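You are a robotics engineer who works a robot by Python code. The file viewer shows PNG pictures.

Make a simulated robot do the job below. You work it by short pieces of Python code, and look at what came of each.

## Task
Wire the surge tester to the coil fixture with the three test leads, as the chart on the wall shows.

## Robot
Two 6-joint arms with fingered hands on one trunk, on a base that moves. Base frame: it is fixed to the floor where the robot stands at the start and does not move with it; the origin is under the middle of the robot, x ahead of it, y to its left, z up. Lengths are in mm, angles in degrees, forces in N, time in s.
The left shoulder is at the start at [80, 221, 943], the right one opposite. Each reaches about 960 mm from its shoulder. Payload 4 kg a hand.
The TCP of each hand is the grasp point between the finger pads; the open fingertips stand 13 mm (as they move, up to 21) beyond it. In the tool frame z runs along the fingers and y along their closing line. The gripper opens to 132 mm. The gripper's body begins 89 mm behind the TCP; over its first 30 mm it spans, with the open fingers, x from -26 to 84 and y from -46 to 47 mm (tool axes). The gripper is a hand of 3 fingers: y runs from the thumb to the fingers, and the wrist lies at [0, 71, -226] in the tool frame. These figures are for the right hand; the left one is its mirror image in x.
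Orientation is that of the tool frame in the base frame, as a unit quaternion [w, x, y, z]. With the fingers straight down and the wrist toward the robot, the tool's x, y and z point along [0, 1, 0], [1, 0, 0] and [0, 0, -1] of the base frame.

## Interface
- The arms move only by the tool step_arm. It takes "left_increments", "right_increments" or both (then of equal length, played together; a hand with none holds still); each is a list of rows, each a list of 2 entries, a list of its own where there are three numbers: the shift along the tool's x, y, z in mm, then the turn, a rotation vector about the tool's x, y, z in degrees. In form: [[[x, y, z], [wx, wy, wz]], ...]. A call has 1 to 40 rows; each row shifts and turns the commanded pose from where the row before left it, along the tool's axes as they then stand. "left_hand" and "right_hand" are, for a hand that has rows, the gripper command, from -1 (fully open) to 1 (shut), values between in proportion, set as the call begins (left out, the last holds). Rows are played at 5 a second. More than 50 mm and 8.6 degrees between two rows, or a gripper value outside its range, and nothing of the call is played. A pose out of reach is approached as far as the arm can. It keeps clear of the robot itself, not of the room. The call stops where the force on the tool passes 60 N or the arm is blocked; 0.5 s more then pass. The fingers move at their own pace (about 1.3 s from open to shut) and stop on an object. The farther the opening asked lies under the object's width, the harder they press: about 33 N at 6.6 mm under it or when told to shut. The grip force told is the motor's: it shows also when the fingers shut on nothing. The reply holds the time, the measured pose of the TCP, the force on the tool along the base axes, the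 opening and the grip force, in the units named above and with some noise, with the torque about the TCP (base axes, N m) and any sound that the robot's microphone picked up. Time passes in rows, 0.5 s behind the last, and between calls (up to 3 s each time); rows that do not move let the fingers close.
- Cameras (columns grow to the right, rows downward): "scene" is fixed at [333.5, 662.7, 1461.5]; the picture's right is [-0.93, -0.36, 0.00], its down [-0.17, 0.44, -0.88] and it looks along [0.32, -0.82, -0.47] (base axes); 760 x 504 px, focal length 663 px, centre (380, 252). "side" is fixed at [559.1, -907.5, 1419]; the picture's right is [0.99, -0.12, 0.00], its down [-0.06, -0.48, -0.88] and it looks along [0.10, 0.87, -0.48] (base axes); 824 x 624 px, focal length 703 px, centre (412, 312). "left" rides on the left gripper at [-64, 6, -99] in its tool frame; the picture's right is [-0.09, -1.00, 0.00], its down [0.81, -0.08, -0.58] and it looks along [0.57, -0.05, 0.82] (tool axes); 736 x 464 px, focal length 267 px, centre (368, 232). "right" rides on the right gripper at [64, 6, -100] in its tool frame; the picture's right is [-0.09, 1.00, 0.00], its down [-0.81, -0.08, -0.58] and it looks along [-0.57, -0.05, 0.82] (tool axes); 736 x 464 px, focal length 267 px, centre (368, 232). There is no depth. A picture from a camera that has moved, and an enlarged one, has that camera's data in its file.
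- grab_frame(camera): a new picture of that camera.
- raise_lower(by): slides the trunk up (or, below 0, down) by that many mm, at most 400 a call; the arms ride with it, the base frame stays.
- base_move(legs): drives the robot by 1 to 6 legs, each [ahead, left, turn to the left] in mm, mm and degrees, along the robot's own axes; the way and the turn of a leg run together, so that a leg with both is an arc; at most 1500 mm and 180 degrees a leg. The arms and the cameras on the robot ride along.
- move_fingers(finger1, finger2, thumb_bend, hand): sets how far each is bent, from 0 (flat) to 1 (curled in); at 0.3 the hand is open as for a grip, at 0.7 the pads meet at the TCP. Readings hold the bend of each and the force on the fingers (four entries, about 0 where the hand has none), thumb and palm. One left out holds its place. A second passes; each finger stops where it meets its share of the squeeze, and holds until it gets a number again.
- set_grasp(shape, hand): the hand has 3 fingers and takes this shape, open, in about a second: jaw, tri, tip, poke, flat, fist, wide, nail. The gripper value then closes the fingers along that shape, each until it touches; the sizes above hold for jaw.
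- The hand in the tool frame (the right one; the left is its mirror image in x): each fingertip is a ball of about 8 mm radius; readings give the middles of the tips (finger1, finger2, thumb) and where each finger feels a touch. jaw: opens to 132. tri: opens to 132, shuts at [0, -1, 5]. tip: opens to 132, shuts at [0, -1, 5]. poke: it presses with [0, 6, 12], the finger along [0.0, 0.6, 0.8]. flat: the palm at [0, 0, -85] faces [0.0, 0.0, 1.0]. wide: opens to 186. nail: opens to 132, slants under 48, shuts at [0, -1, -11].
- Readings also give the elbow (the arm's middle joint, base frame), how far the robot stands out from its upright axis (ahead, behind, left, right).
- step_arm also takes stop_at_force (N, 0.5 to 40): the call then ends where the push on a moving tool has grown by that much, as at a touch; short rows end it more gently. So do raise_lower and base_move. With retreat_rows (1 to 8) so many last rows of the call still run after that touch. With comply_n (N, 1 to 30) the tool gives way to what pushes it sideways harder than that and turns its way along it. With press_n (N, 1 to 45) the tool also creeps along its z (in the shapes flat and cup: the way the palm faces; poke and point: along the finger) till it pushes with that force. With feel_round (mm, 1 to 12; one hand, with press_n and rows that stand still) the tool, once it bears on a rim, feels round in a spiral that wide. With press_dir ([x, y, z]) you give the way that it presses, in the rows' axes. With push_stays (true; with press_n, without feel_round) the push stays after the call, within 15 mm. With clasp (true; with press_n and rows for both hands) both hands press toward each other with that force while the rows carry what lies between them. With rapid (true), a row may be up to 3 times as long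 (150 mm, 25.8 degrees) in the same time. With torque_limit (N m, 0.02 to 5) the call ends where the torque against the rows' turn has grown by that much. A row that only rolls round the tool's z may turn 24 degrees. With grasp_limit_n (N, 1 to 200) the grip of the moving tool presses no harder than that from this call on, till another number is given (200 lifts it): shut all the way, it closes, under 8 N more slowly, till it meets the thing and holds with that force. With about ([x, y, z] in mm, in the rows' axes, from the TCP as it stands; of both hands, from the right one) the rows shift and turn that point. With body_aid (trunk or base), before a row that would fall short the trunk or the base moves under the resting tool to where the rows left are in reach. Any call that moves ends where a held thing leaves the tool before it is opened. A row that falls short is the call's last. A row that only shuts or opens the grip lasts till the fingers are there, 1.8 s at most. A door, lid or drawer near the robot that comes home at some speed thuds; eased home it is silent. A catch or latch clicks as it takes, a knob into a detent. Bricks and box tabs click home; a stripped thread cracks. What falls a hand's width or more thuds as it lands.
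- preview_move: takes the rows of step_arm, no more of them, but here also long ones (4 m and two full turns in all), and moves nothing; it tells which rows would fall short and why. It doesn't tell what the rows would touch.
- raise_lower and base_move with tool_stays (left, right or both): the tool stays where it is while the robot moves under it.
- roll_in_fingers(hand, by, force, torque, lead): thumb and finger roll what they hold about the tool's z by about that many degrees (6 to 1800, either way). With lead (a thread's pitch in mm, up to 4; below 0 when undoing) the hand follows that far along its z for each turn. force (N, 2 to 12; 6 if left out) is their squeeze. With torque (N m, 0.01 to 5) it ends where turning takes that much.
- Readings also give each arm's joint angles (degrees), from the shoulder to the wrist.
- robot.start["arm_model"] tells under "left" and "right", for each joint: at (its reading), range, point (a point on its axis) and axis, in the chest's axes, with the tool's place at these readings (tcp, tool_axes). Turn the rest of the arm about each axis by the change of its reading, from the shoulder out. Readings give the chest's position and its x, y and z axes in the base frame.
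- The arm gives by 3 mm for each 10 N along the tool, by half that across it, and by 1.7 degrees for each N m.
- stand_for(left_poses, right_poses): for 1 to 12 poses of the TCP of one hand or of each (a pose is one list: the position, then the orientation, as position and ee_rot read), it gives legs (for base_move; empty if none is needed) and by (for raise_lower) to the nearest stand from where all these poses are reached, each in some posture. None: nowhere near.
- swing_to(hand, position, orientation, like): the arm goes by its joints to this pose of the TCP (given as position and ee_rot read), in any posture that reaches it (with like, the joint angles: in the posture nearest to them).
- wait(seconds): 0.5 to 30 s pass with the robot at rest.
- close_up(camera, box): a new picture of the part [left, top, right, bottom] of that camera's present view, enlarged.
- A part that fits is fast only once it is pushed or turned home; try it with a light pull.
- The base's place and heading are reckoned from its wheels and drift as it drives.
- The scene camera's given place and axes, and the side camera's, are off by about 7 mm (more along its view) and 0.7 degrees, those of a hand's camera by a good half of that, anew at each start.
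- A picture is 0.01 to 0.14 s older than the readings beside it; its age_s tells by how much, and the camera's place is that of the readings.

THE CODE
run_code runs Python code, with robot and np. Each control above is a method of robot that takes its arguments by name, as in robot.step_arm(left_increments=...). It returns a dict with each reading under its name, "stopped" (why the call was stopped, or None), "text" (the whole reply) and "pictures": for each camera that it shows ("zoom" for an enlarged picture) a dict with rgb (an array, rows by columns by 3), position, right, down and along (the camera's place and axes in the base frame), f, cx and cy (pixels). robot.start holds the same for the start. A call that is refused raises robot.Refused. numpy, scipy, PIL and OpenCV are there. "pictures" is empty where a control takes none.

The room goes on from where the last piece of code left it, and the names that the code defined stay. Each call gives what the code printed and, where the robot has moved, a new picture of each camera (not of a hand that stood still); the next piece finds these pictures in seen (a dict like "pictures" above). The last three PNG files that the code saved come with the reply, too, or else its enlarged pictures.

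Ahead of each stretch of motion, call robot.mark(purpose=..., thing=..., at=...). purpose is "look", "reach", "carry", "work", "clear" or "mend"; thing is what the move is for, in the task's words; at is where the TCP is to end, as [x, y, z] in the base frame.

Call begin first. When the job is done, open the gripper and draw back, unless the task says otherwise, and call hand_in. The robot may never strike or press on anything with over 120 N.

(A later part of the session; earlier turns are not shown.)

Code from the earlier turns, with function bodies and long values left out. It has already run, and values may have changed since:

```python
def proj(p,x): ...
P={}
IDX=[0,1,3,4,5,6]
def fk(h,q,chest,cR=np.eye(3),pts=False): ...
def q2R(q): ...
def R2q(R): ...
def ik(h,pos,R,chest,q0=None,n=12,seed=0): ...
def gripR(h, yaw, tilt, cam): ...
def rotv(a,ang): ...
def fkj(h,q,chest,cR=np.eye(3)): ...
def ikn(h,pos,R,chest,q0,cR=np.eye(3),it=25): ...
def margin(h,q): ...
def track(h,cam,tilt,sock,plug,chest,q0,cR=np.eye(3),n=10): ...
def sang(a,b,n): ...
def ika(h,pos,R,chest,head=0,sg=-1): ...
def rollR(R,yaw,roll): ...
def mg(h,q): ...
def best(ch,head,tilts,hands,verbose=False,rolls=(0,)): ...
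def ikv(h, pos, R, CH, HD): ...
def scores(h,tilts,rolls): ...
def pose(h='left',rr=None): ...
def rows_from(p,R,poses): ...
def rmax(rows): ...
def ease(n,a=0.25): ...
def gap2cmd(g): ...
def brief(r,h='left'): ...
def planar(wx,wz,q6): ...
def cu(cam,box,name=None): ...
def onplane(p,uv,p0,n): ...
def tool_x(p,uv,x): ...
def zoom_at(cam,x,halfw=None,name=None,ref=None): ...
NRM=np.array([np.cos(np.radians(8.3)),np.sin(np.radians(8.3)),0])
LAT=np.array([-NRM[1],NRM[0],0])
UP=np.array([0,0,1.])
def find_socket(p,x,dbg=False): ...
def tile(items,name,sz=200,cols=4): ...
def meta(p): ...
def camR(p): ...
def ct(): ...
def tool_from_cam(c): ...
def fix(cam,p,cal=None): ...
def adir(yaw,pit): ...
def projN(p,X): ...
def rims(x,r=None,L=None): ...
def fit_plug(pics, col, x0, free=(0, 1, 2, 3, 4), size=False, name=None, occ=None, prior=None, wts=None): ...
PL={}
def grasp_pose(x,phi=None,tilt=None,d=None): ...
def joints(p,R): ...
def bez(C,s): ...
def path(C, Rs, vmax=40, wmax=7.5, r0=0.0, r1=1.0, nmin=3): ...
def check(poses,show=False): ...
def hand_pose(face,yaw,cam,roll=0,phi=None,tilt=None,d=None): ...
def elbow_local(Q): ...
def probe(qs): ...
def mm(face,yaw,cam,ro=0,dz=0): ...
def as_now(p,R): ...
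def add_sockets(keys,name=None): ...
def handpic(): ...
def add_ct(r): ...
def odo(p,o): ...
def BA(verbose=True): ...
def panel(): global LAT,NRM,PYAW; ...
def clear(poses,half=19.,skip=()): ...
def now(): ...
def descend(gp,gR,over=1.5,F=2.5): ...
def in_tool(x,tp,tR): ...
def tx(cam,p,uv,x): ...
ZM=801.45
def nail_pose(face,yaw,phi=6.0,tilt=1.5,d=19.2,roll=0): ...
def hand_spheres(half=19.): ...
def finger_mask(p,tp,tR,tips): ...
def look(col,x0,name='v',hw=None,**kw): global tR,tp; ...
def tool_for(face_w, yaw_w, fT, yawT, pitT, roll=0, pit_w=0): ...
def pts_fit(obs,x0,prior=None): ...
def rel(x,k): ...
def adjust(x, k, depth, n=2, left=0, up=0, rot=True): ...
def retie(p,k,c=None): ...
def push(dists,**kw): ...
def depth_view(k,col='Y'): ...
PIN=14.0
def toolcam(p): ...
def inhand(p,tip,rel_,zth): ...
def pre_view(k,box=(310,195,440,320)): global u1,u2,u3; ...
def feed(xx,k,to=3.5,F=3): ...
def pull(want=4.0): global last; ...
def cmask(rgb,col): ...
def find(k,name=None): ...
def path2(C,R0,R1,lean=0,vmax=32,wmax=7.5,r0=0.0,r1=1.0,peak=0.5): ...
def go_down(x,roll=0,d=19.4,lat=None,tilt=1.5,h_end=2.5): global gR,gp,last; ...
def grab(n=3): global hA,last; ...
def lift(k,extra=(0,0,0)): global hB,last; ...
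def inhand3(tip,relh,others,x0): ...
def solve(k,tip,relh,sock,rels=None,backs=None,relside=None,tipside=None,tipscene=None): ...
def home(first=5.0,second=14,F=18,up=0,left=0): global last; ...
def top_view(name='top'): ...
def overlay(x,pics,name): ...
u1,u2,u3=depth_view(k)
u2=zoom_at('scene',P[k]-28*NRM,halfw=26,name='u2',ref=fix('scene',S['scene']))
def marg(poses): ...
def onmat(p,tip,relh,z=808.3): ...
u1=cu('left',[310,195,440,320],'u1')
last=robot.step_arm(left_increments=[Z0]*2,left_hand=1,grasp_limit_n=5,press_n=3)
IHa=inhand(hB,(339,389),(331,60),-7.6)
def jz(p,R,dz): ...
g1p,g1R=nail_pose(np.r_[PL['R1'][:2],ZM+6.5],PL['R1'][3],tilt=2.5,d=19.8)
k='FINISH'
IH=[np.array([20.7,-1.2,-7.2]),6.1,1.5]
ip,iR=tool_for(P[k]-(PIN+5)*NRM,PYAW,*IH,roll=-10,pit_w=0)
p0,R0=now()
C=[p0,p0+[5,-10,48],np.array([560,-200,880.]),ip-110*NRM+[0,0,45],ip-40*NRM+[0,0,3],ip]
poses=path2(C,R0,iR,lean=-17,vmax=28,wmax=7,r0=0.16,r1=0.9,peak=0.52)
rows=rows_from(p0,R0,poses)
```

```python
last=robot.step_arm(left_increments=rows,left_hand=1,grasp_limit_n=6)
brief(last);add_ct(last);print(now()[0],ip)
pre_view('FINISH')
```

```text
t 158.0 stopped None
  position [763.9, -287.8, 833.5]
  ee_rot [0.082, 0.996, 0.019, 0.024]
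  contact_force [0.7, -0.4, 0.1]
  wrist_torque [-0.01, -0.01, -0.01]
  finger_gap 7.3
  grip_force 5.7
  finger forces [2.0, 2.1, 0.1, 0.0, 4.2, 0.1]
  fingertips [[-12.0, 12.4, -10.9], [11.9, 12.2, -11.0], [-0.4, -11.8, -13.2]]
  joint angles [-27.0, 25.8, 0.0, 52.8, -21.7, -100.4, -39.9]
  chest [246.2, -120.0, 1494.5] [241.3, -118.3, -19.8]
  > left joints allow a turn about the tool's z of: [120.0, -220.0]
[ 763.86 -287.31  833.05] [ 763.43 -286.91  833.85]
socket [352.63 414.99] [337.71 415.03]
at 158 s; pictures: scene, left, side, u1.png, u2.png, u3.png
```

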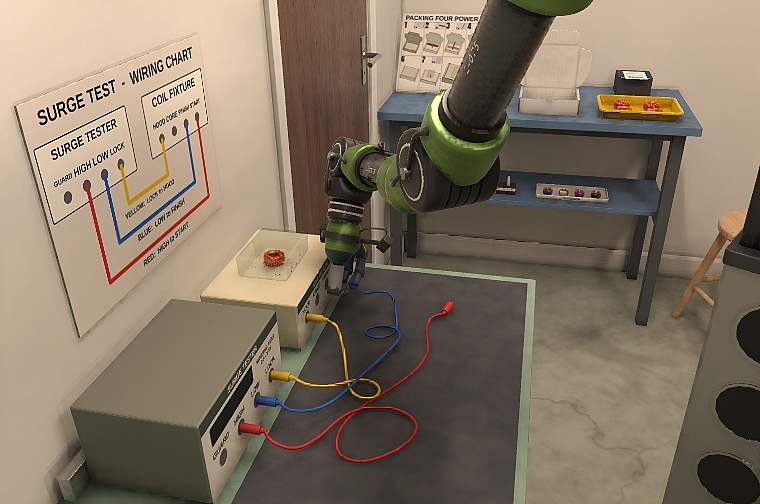

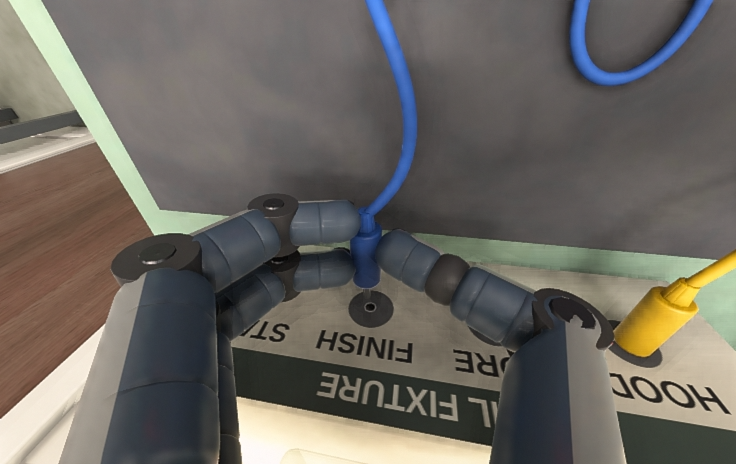

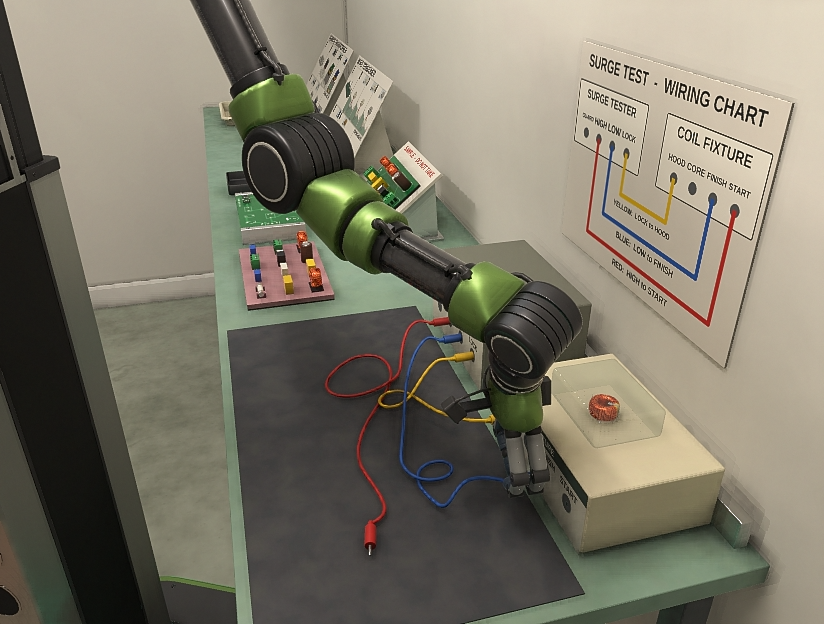

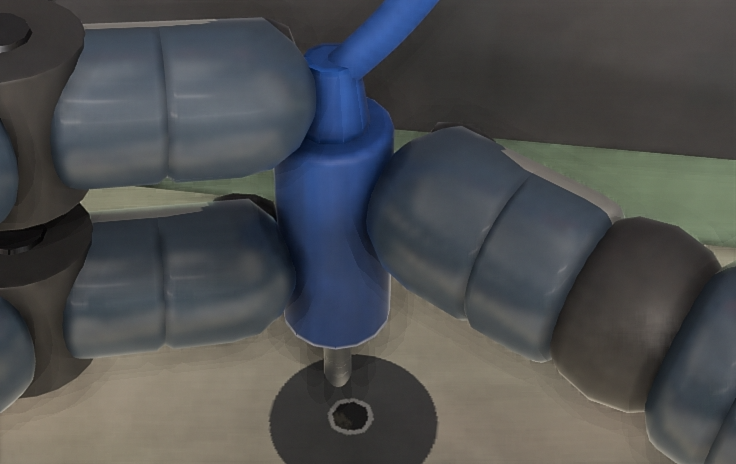

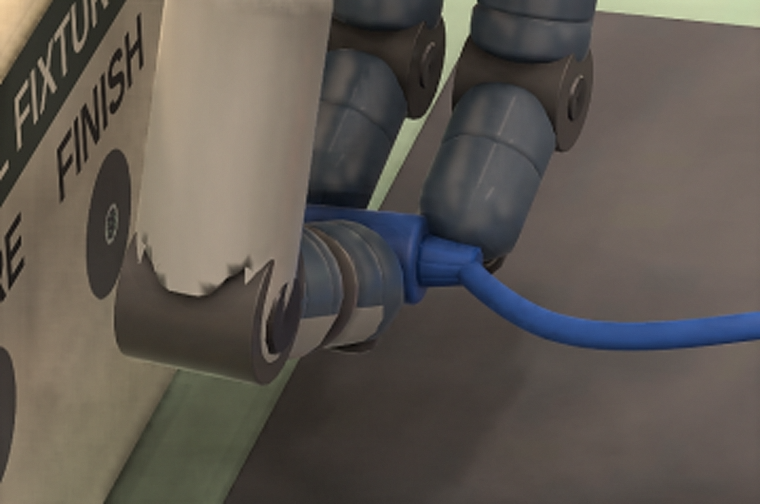

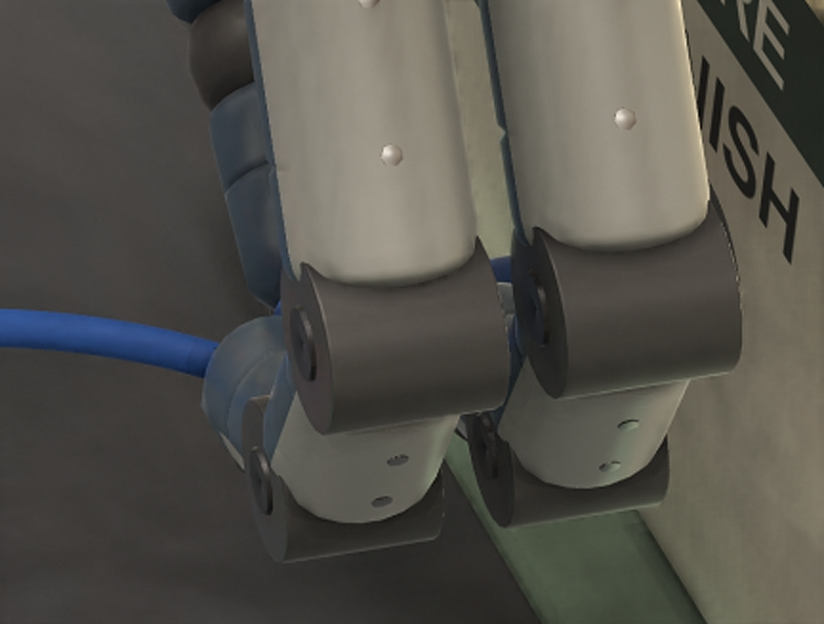

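```python
print('socket in scene',proj(fix('scene',u2),P[k]),find_socket(fix('scene',u2),P[k]))
xx=solve(k,(337,388),(330,58),(351.3,415.8),rels=(479,265))
overlay(xx,[retie(u1,k,(351.3,415.8)),fix('scene',u2),fix('side',u3)],'o')
```

```text
socket in scene [111.31 223.62] None
camera shift [ 0.18 -1.77  0.21]
[ 784.48 -285.51  840.59    8.07    0.55] [ 0.   -0.    0.05 -0.27 -0.32 -0.25]
tip rel socket: in -4.5 left -2.0 up -0.9 | yaw err -0.1 pitch 0.5
in tool [21.03  0.71 -7.05] [5.92 1.05]
camera shift [ 0.18 -1.77  0.21]
at 158 s; pictures: o0.png, o1.png, o2.png
```

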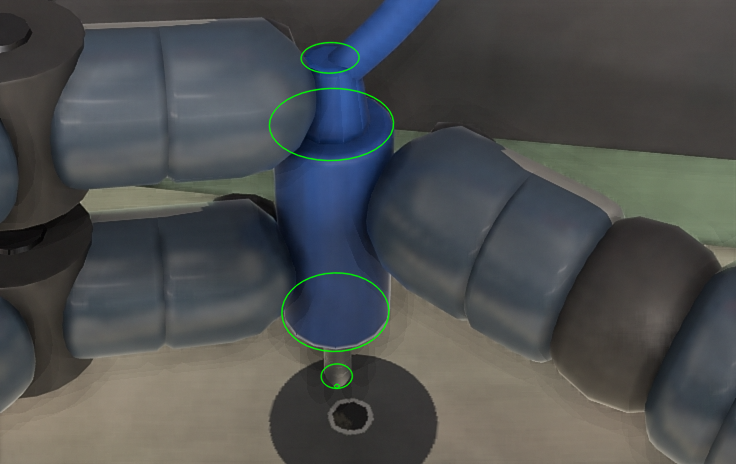

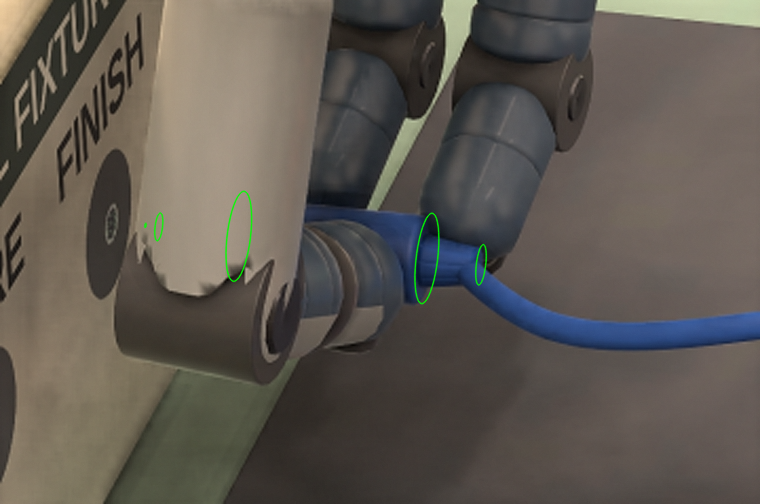

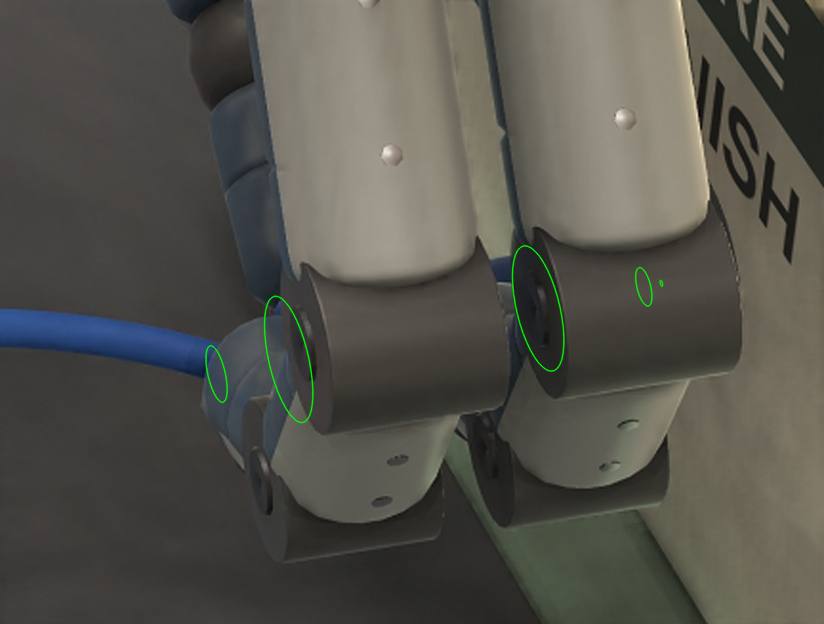

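```python
rows,ps=adjust(xx,k,-1.6,up=-0.2)
last=robot.step_arm(left_increments=rows,stop_at_force=3);brief(last);add_ct(last);print(now()[0],ps[-1][0])
pre_view(k)
z=zoom_at('left',P[k],halfw=18,name='u3',ref=fix('left',handpic()))
```

```text
t 158.9 stopped None
  position [765.9, -284.6, 833.7]
  ee_rot [0.082, 0.996, 0.02, 0.021]
  contact_force [-0.3, 0.3, 0.2]
  wrist_torque [0.0, 0.03, -0.01]
  finger_gap 7.3
  grip_force 6.6
  finger forces [2.0, 2.2, 0.1, 0.0, 4.1, 0.0]
  fingertips [[-12.0, 12.4, -10.9], [11.9, 12.2, -11.0], [-0.4, -11.8, -13.2]]
  joint angles [-26.3, 26.1, 0.0, 52.3, -21.5, -100.2, -40.6]
  chest [246.0, -119.8, 1494.5] [241.3, -118.3, -19.8]
  > left joints allow a turn about the tool's z of: [120.0, -220.0]
[ 767.39 -284.99  833.57] [ 766.37 -285.01  834.1 ]
socket [335.64 394.99] [331.85 384.43]
at 159 s; pictures: scene, left, side, u1.png, u2.png, u3.png
```

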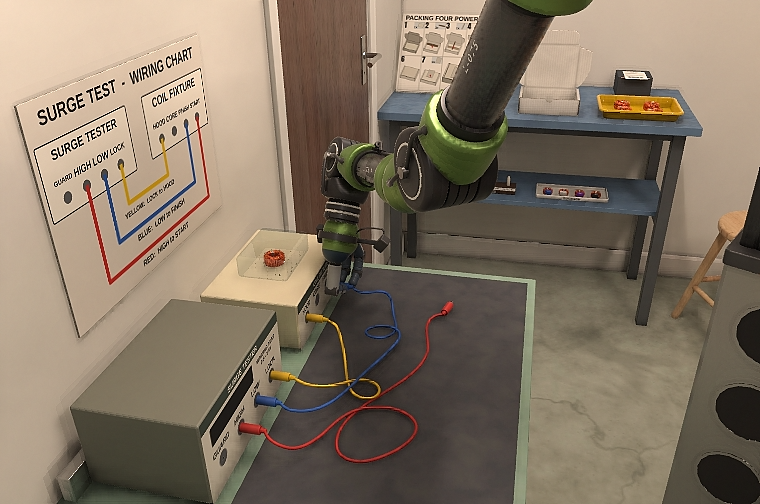

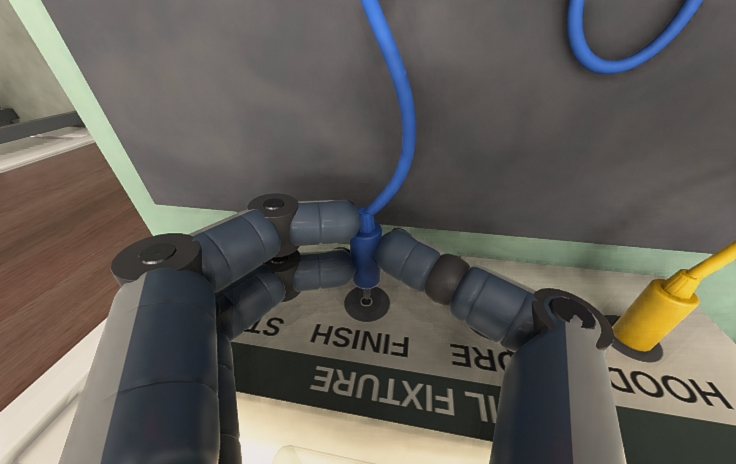

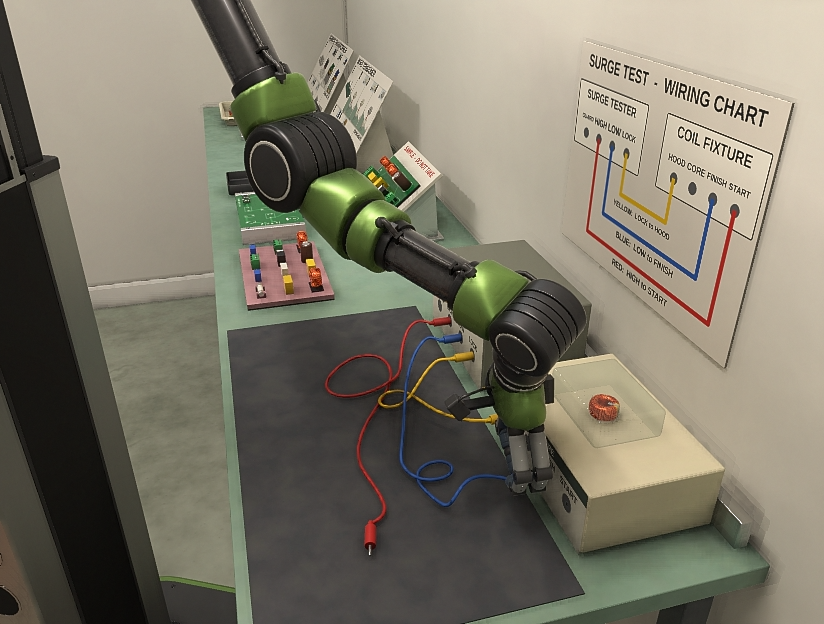

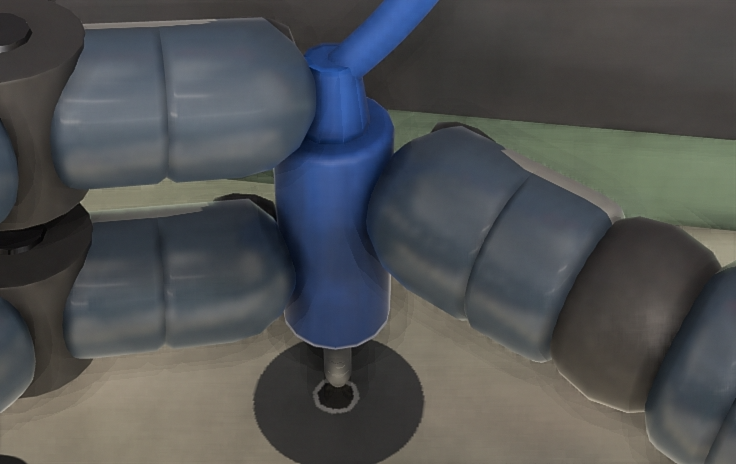

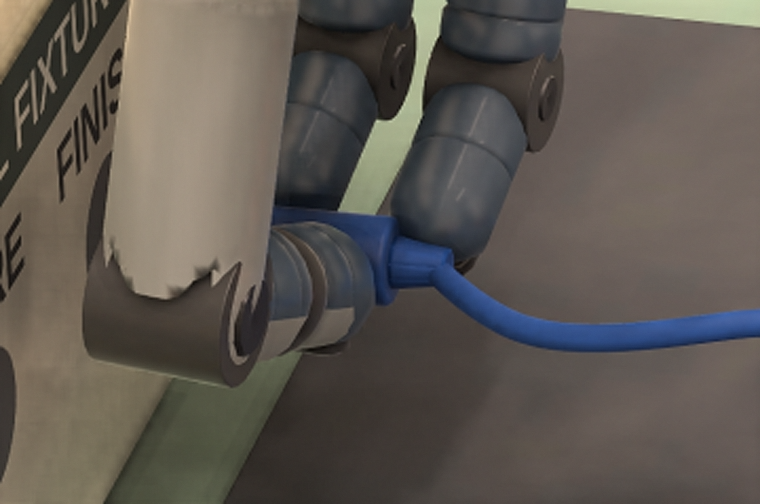

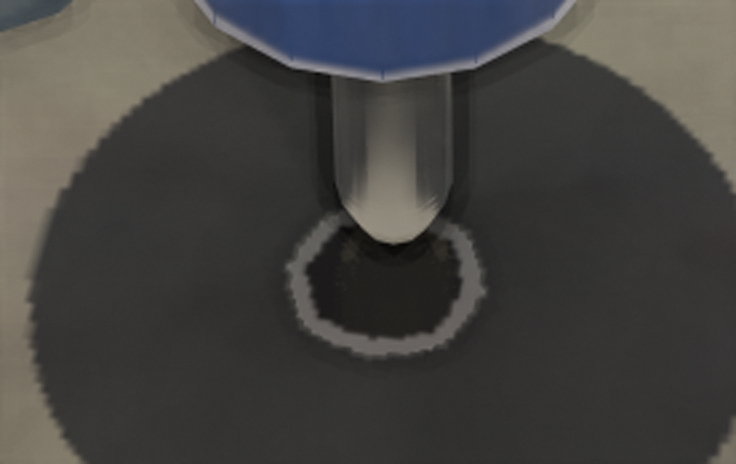

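```python
xx=solve(k,(337,388),(330,58),(335.8,395.3),rels=(450,266))
```

```text
camera shift [-0.76 -0.79 -0.95]
[ 788.06 -283.    840.72    8.08   -0.3 ] [ 0.   -0.    0.13 -0.67 -0.82 -0.63]
tip rel socket: in -0.6 left -0.0 up -1.0 | yaw err -0.1 pitch -0.3
in tool [19.53 -0.42 -6.73] [5.89 1.46]
at 159 s; pictures: none, as the robot has not moved
```

```python
rows,ps=adjust(xx,k,-0.6,n=1,up=-0.1);p0,R0=now();pe,Re=ps[-1]
ps+=[(pe+s*NRM,Re) for s in (0.9,2.0,3.1,4.2)]
robot.mark(purpose='work',thing='blue test lead',at=(pe+15*NRM).tolist())
last=robot.step_arm(left_increments=rows_from(p0,R0,ps),stop_at_force=3);brief(last);print(now()[0])
u1,u2,u3=depth_view(k)
```

```text
t 160.3 stopped None
  position [769.7, -286.6, 834.7]
  ee_rot [0.083, 0.996, 0.019, 0.02]
  contact_force [-2.4, 1.0, 0.2]
  wrist_torque [0.01, -0.03, 0.01]
  finger_gap 6.8
  grip_force 5.3
  finger forces [2.4, 1.5, 0.0, 0.0, 4.9, 0.0]
  fingertips [[-12.0, 12.4, -10.9], [11.9, 12.2, -11.0], [-0.4, -11.8, -13.2]]
  joint angles [-26.1, 26.8, 0.0, 51.6, -21.6, -100.1, -40.8]
  chest [245.7, -119.8, 1494.5] [241.2, -118.3, -19.8]
  > left joints allow a turn about the tool's z of: [120.0, -220.0]
[ 770.75 -286.09  834.68]
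relief end when home: scene [441.75 258.84] per mm [7.78 0.84] side [242.32 345.72]
at 160 s; pictures: scene, left, side, u1.png, u2.png, u3.png
```

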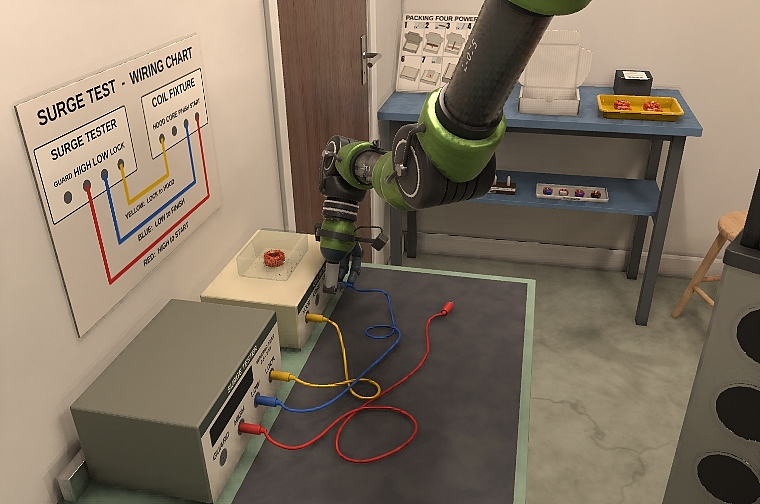

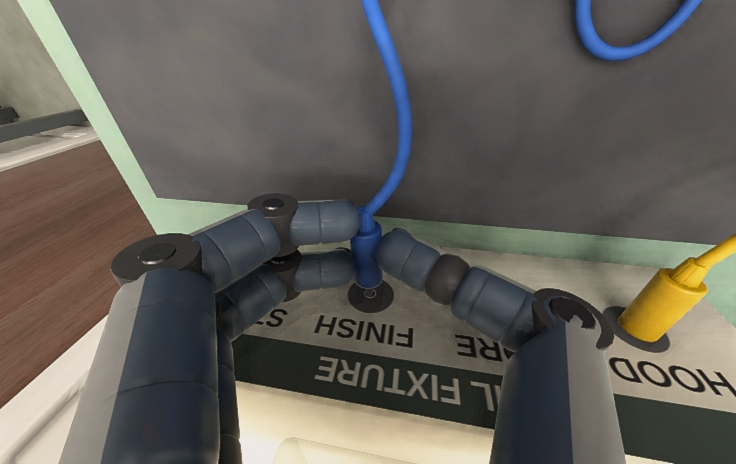

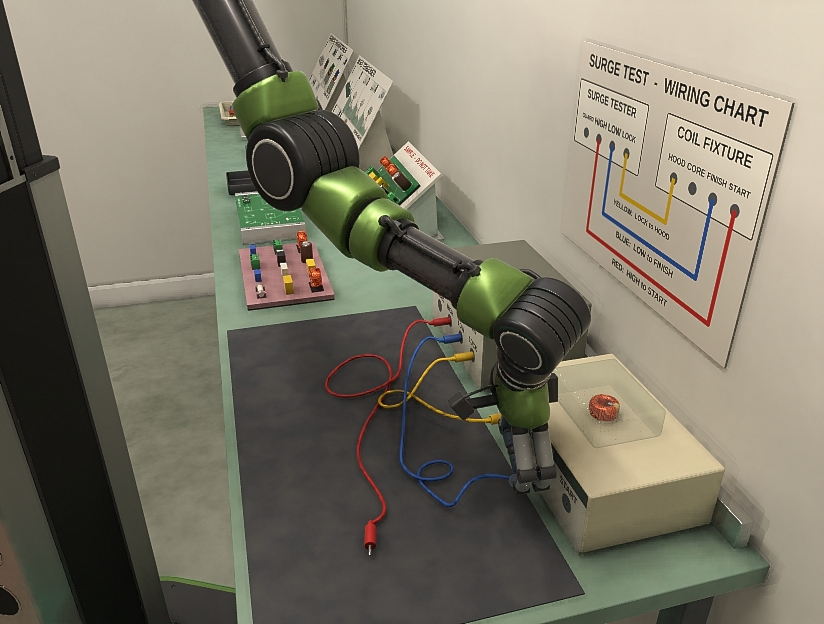

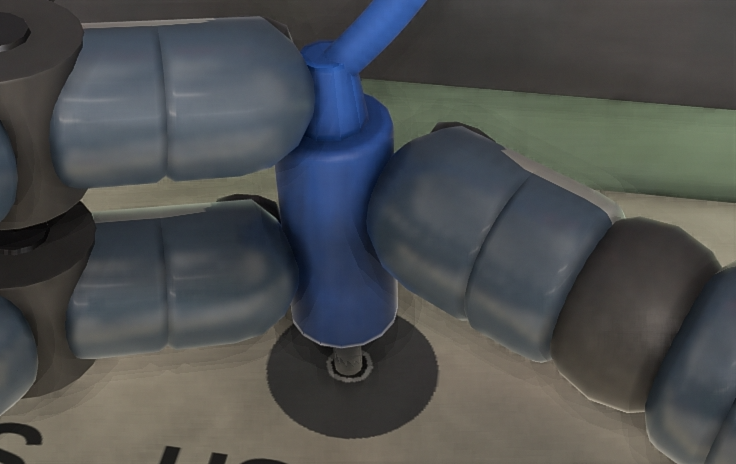

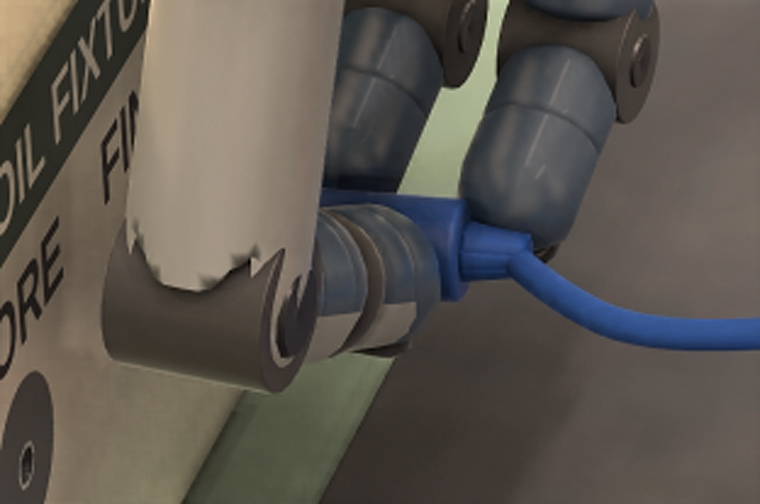

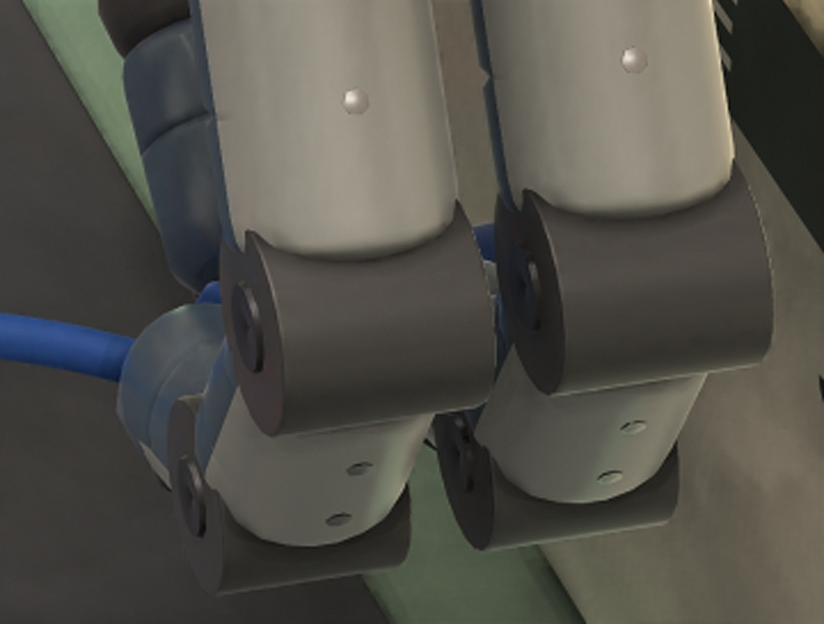

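```python
p0,R0=now();v=4.5*NRM;w=1.8*LAT-0.4*UP
last=robot.step_arm(left_increments=rows_from(p0,R0,[(p0+.1*v+.7*w,R0),(p0+.4*v+w,R0),(p0+.7*v+w,R0),(p0+v+w,R0)]),stop_at_force=5);brief(last);print(now()[0])
u1,u2,u3=depth_view(k)
```

```text
t 161.5 stopped None
  position [772.3, -283.9, 833.4]
  ee_rot [0.083, 0.996, 0.019, 0.021]
  contact_force [-3.3, -0.8, 1.0]
  wrist_torque [0.02, -0.04, -0.05]
  finger_gap 6.9
  grip_force 6.0
  finger forces [2.8, 3.0, 0.0, 0.0, 4.3, 0.1]
  fingertips [[-11.9, 12.4, -10.1], [11.9, 12.2, -11.0], [-0.1, -10.9, -12.5]]
  joint angles [-25.7, 27.0, 0.0, 51.1, -21.7, -99.6, -41.1]
  chest [244.4, -120.3, 1493.5] [241.2, -118.3, -19.8]
  > left joints allow a turn about the tool's z of: [120.0, -220.0]
[ 772.6  -283.82  833.29]
relief end when home: scene [441.75 258.84] per mm [7.78 0.84] side [242.32 345.72]
at 162 s; pictures: scene, side, u1.png, u2.png, u3.png
```

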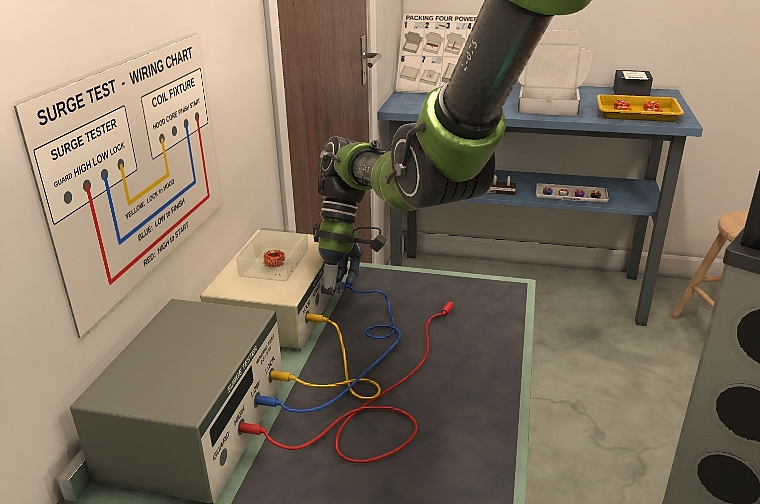

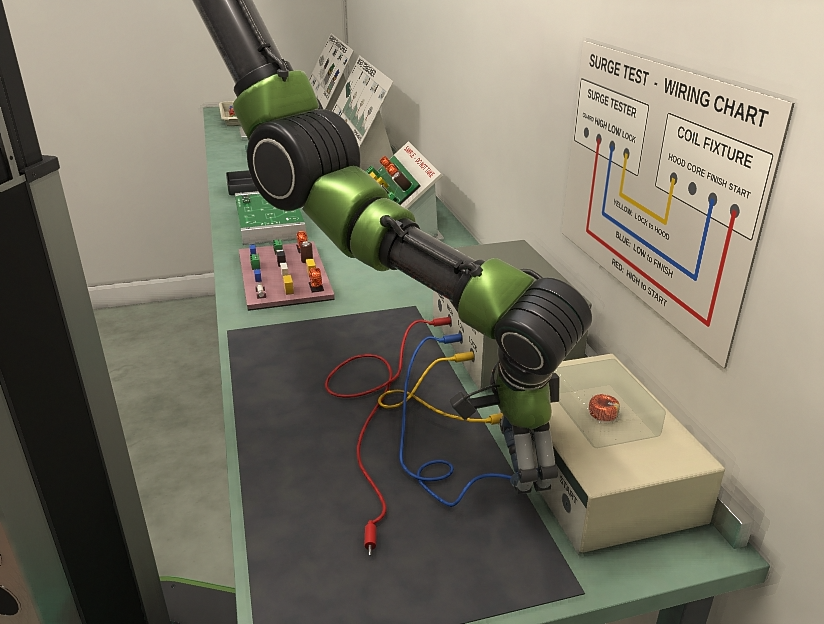

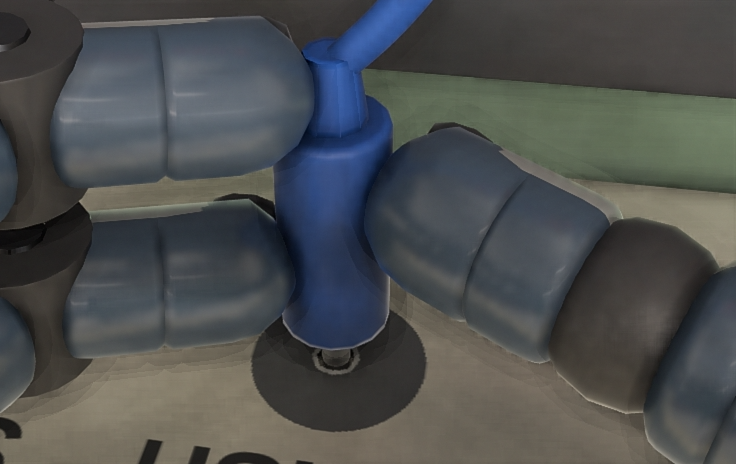

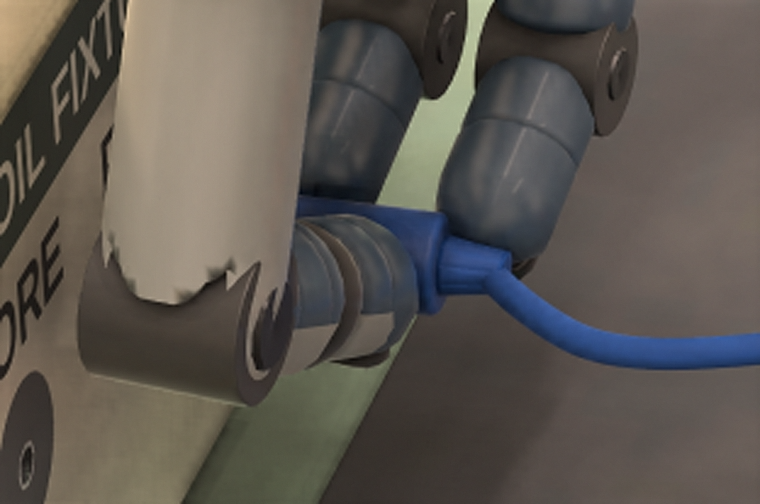

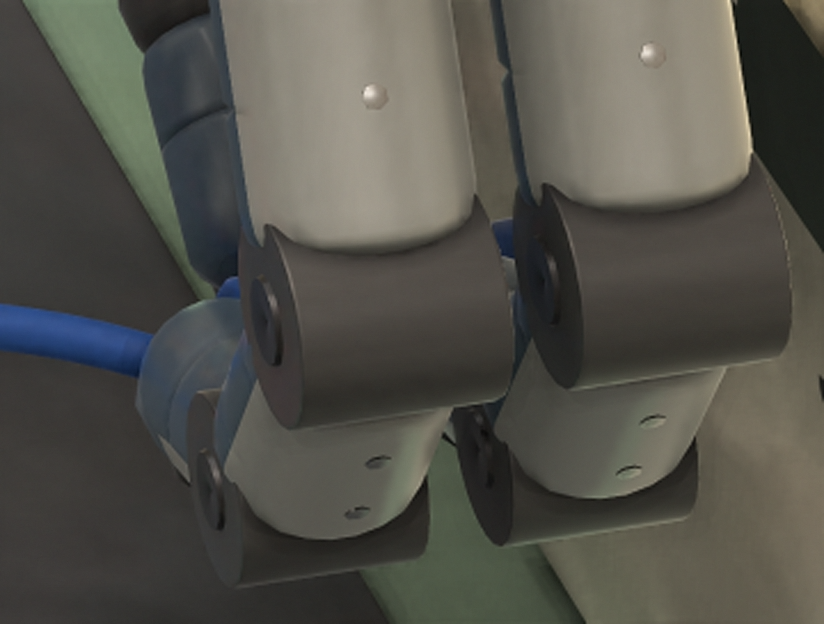

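```python
p0,R0=now()
last=robot.step_arm(left_increments=rows_from(p0,R0,[(p0+s*NRM+[0,0,min(s,4)*.12],R0) for s in [0.8]+list(np.linspace(0.8,15.5,8)[1:])]),stop_at_force=18,left_hand=1,grasp_limit_n=16);brief(last);print(now()[0])
u1,u2,u3=depth_view(k)
```

```text
t 163.7 stopped None
  position [783.2, -281.8, 834.0]
  ee_rot [0.082, 0.996, 0.017, 0.019]
  contact_force [-18.3, -3.5, 1.6]
  wrist_torque [0.05, -0.18, -0.05]
  finger_gap 6.7
  grip_force 16.1
  finger forces [13.0, 6.2, 0.0, 0.1, 10.7, 0.0]
  fingertips [[-12.0, 13.2, -9.9], [11.9, 12.2, -11.0], [-0.1, -10.3, -13.7]]
  joint angles [-24.6, 28.9, 0.0, 47.8, -22.0, -98.1, -41.9]
  chest [241.5, -120.3, 1494.9] [241.1, -118.3, -19.8]
  > left joints allow a turn about the tool's z of: [120.0, -220.0]
  > heard: snap
[ 783.78 -281.86  834.03]
relief end when home: scene [441.75 258.84] per mm [7.78 0.84] side [242.32 345.72]
at 164 s; pictures: scene, left, side, u1.png, u2.png, u3.png
```

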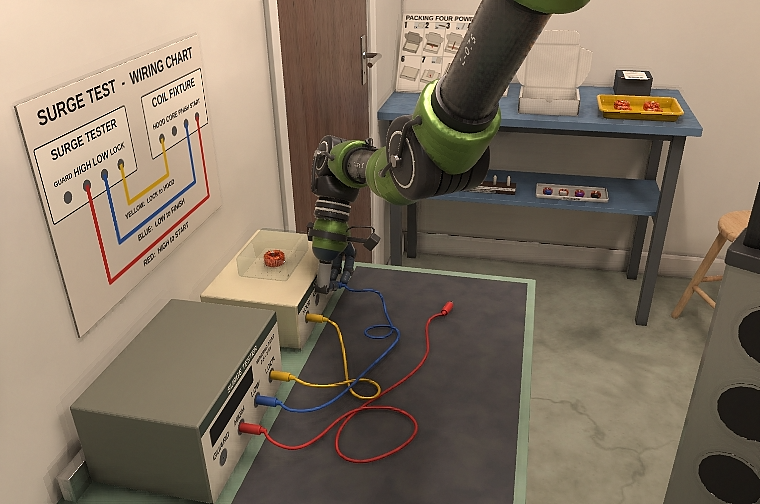

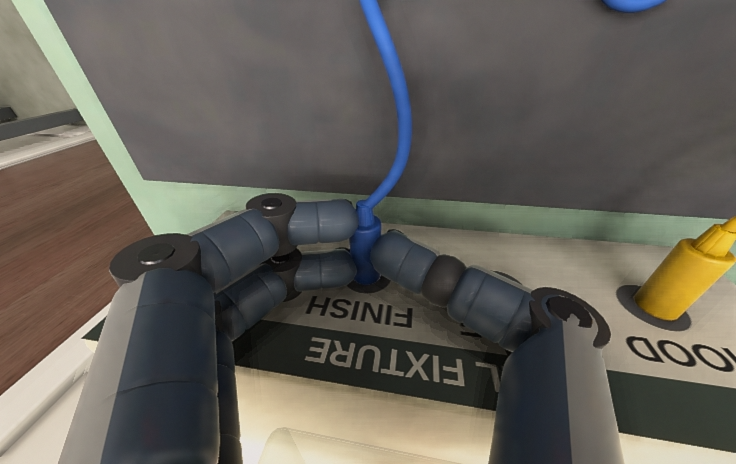

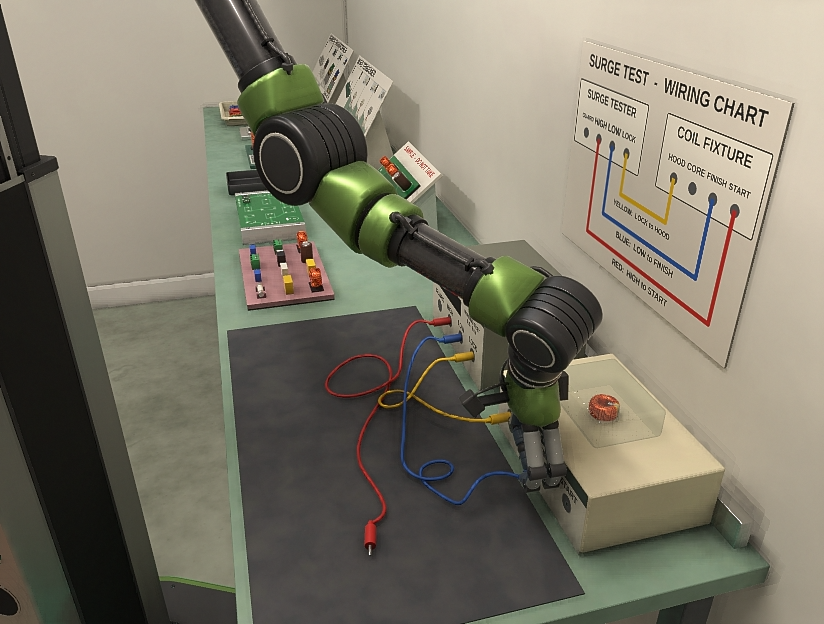

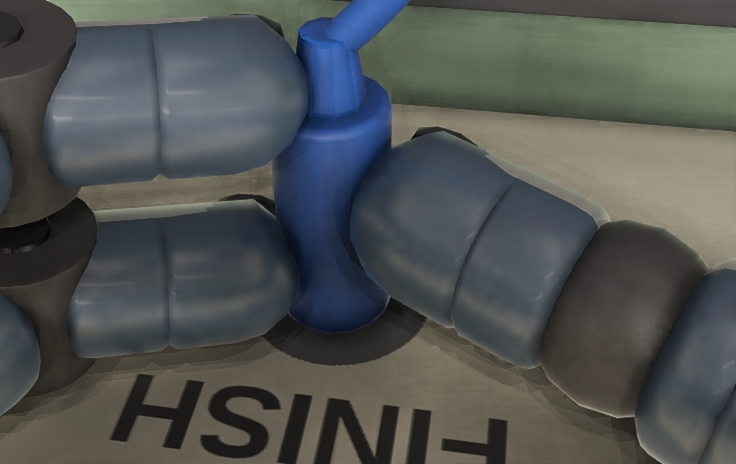

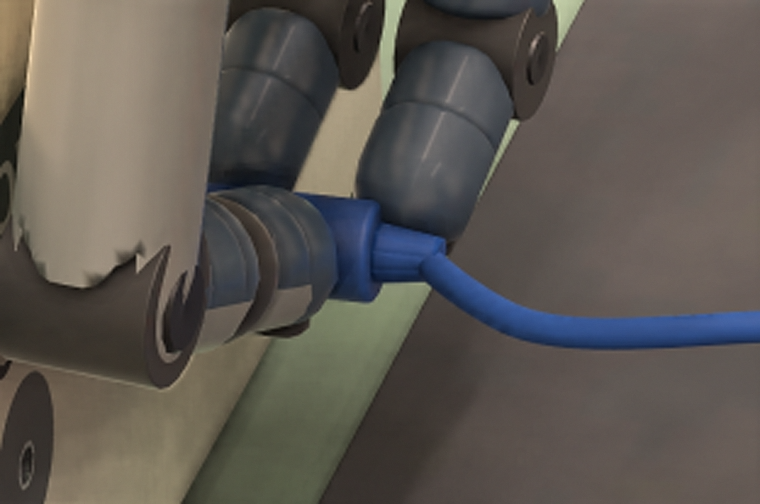

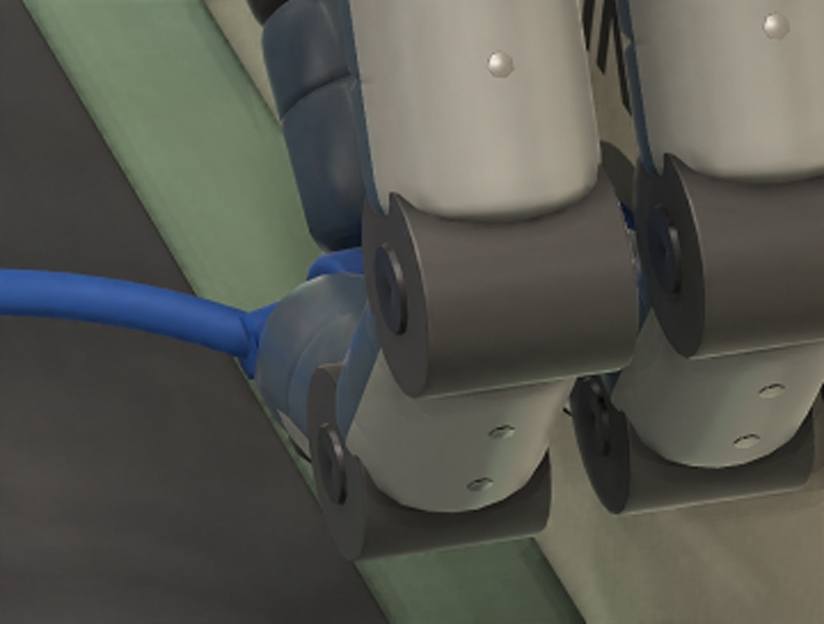

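```python
last=push([-2.5,-5,-7.2,-8.8,-9.9,-10.8,-10.8,-10.8],stop_at_force=23.5);brief(last)
u1,u2,u3=depth_view(k)
```

```text
t 165.5 stopped None
  position [781.1, -282.5, 835.7]
  ee_rot [0.083, 0.996, 0.02, 0.021]
  contact_force [6.4, -0.4, 0.3]
  wrist_torque [-0.02, 0.05, -0.02]
  finger_gap 5.6
  grip_force 16.1
  finger forces [8.1, 6.3, 0.1, 0.1, 11.9, 0.0]
  fingertips [[-11.5, 12.4, -9.7], [11.9, 12.2, -11.0], [0.3, -9.2, -14.0]]
  joint angles [-25.1, 27.7, 0.0, 50.2, -22.0, -99.1, -41.4]
  chest [246.7, -119.4, 1493.4] [241.4, -118.2, -19.8]
  > left joints allow a turn about the tool's z of: [120.0, -220.0]
relief end when home: scene [441.75 258.84] per mm [7.78 0.84] side [242.32 345.72]
at 166 s; pictures: scene, right, side, u1.png, u2.png, u3.png
```

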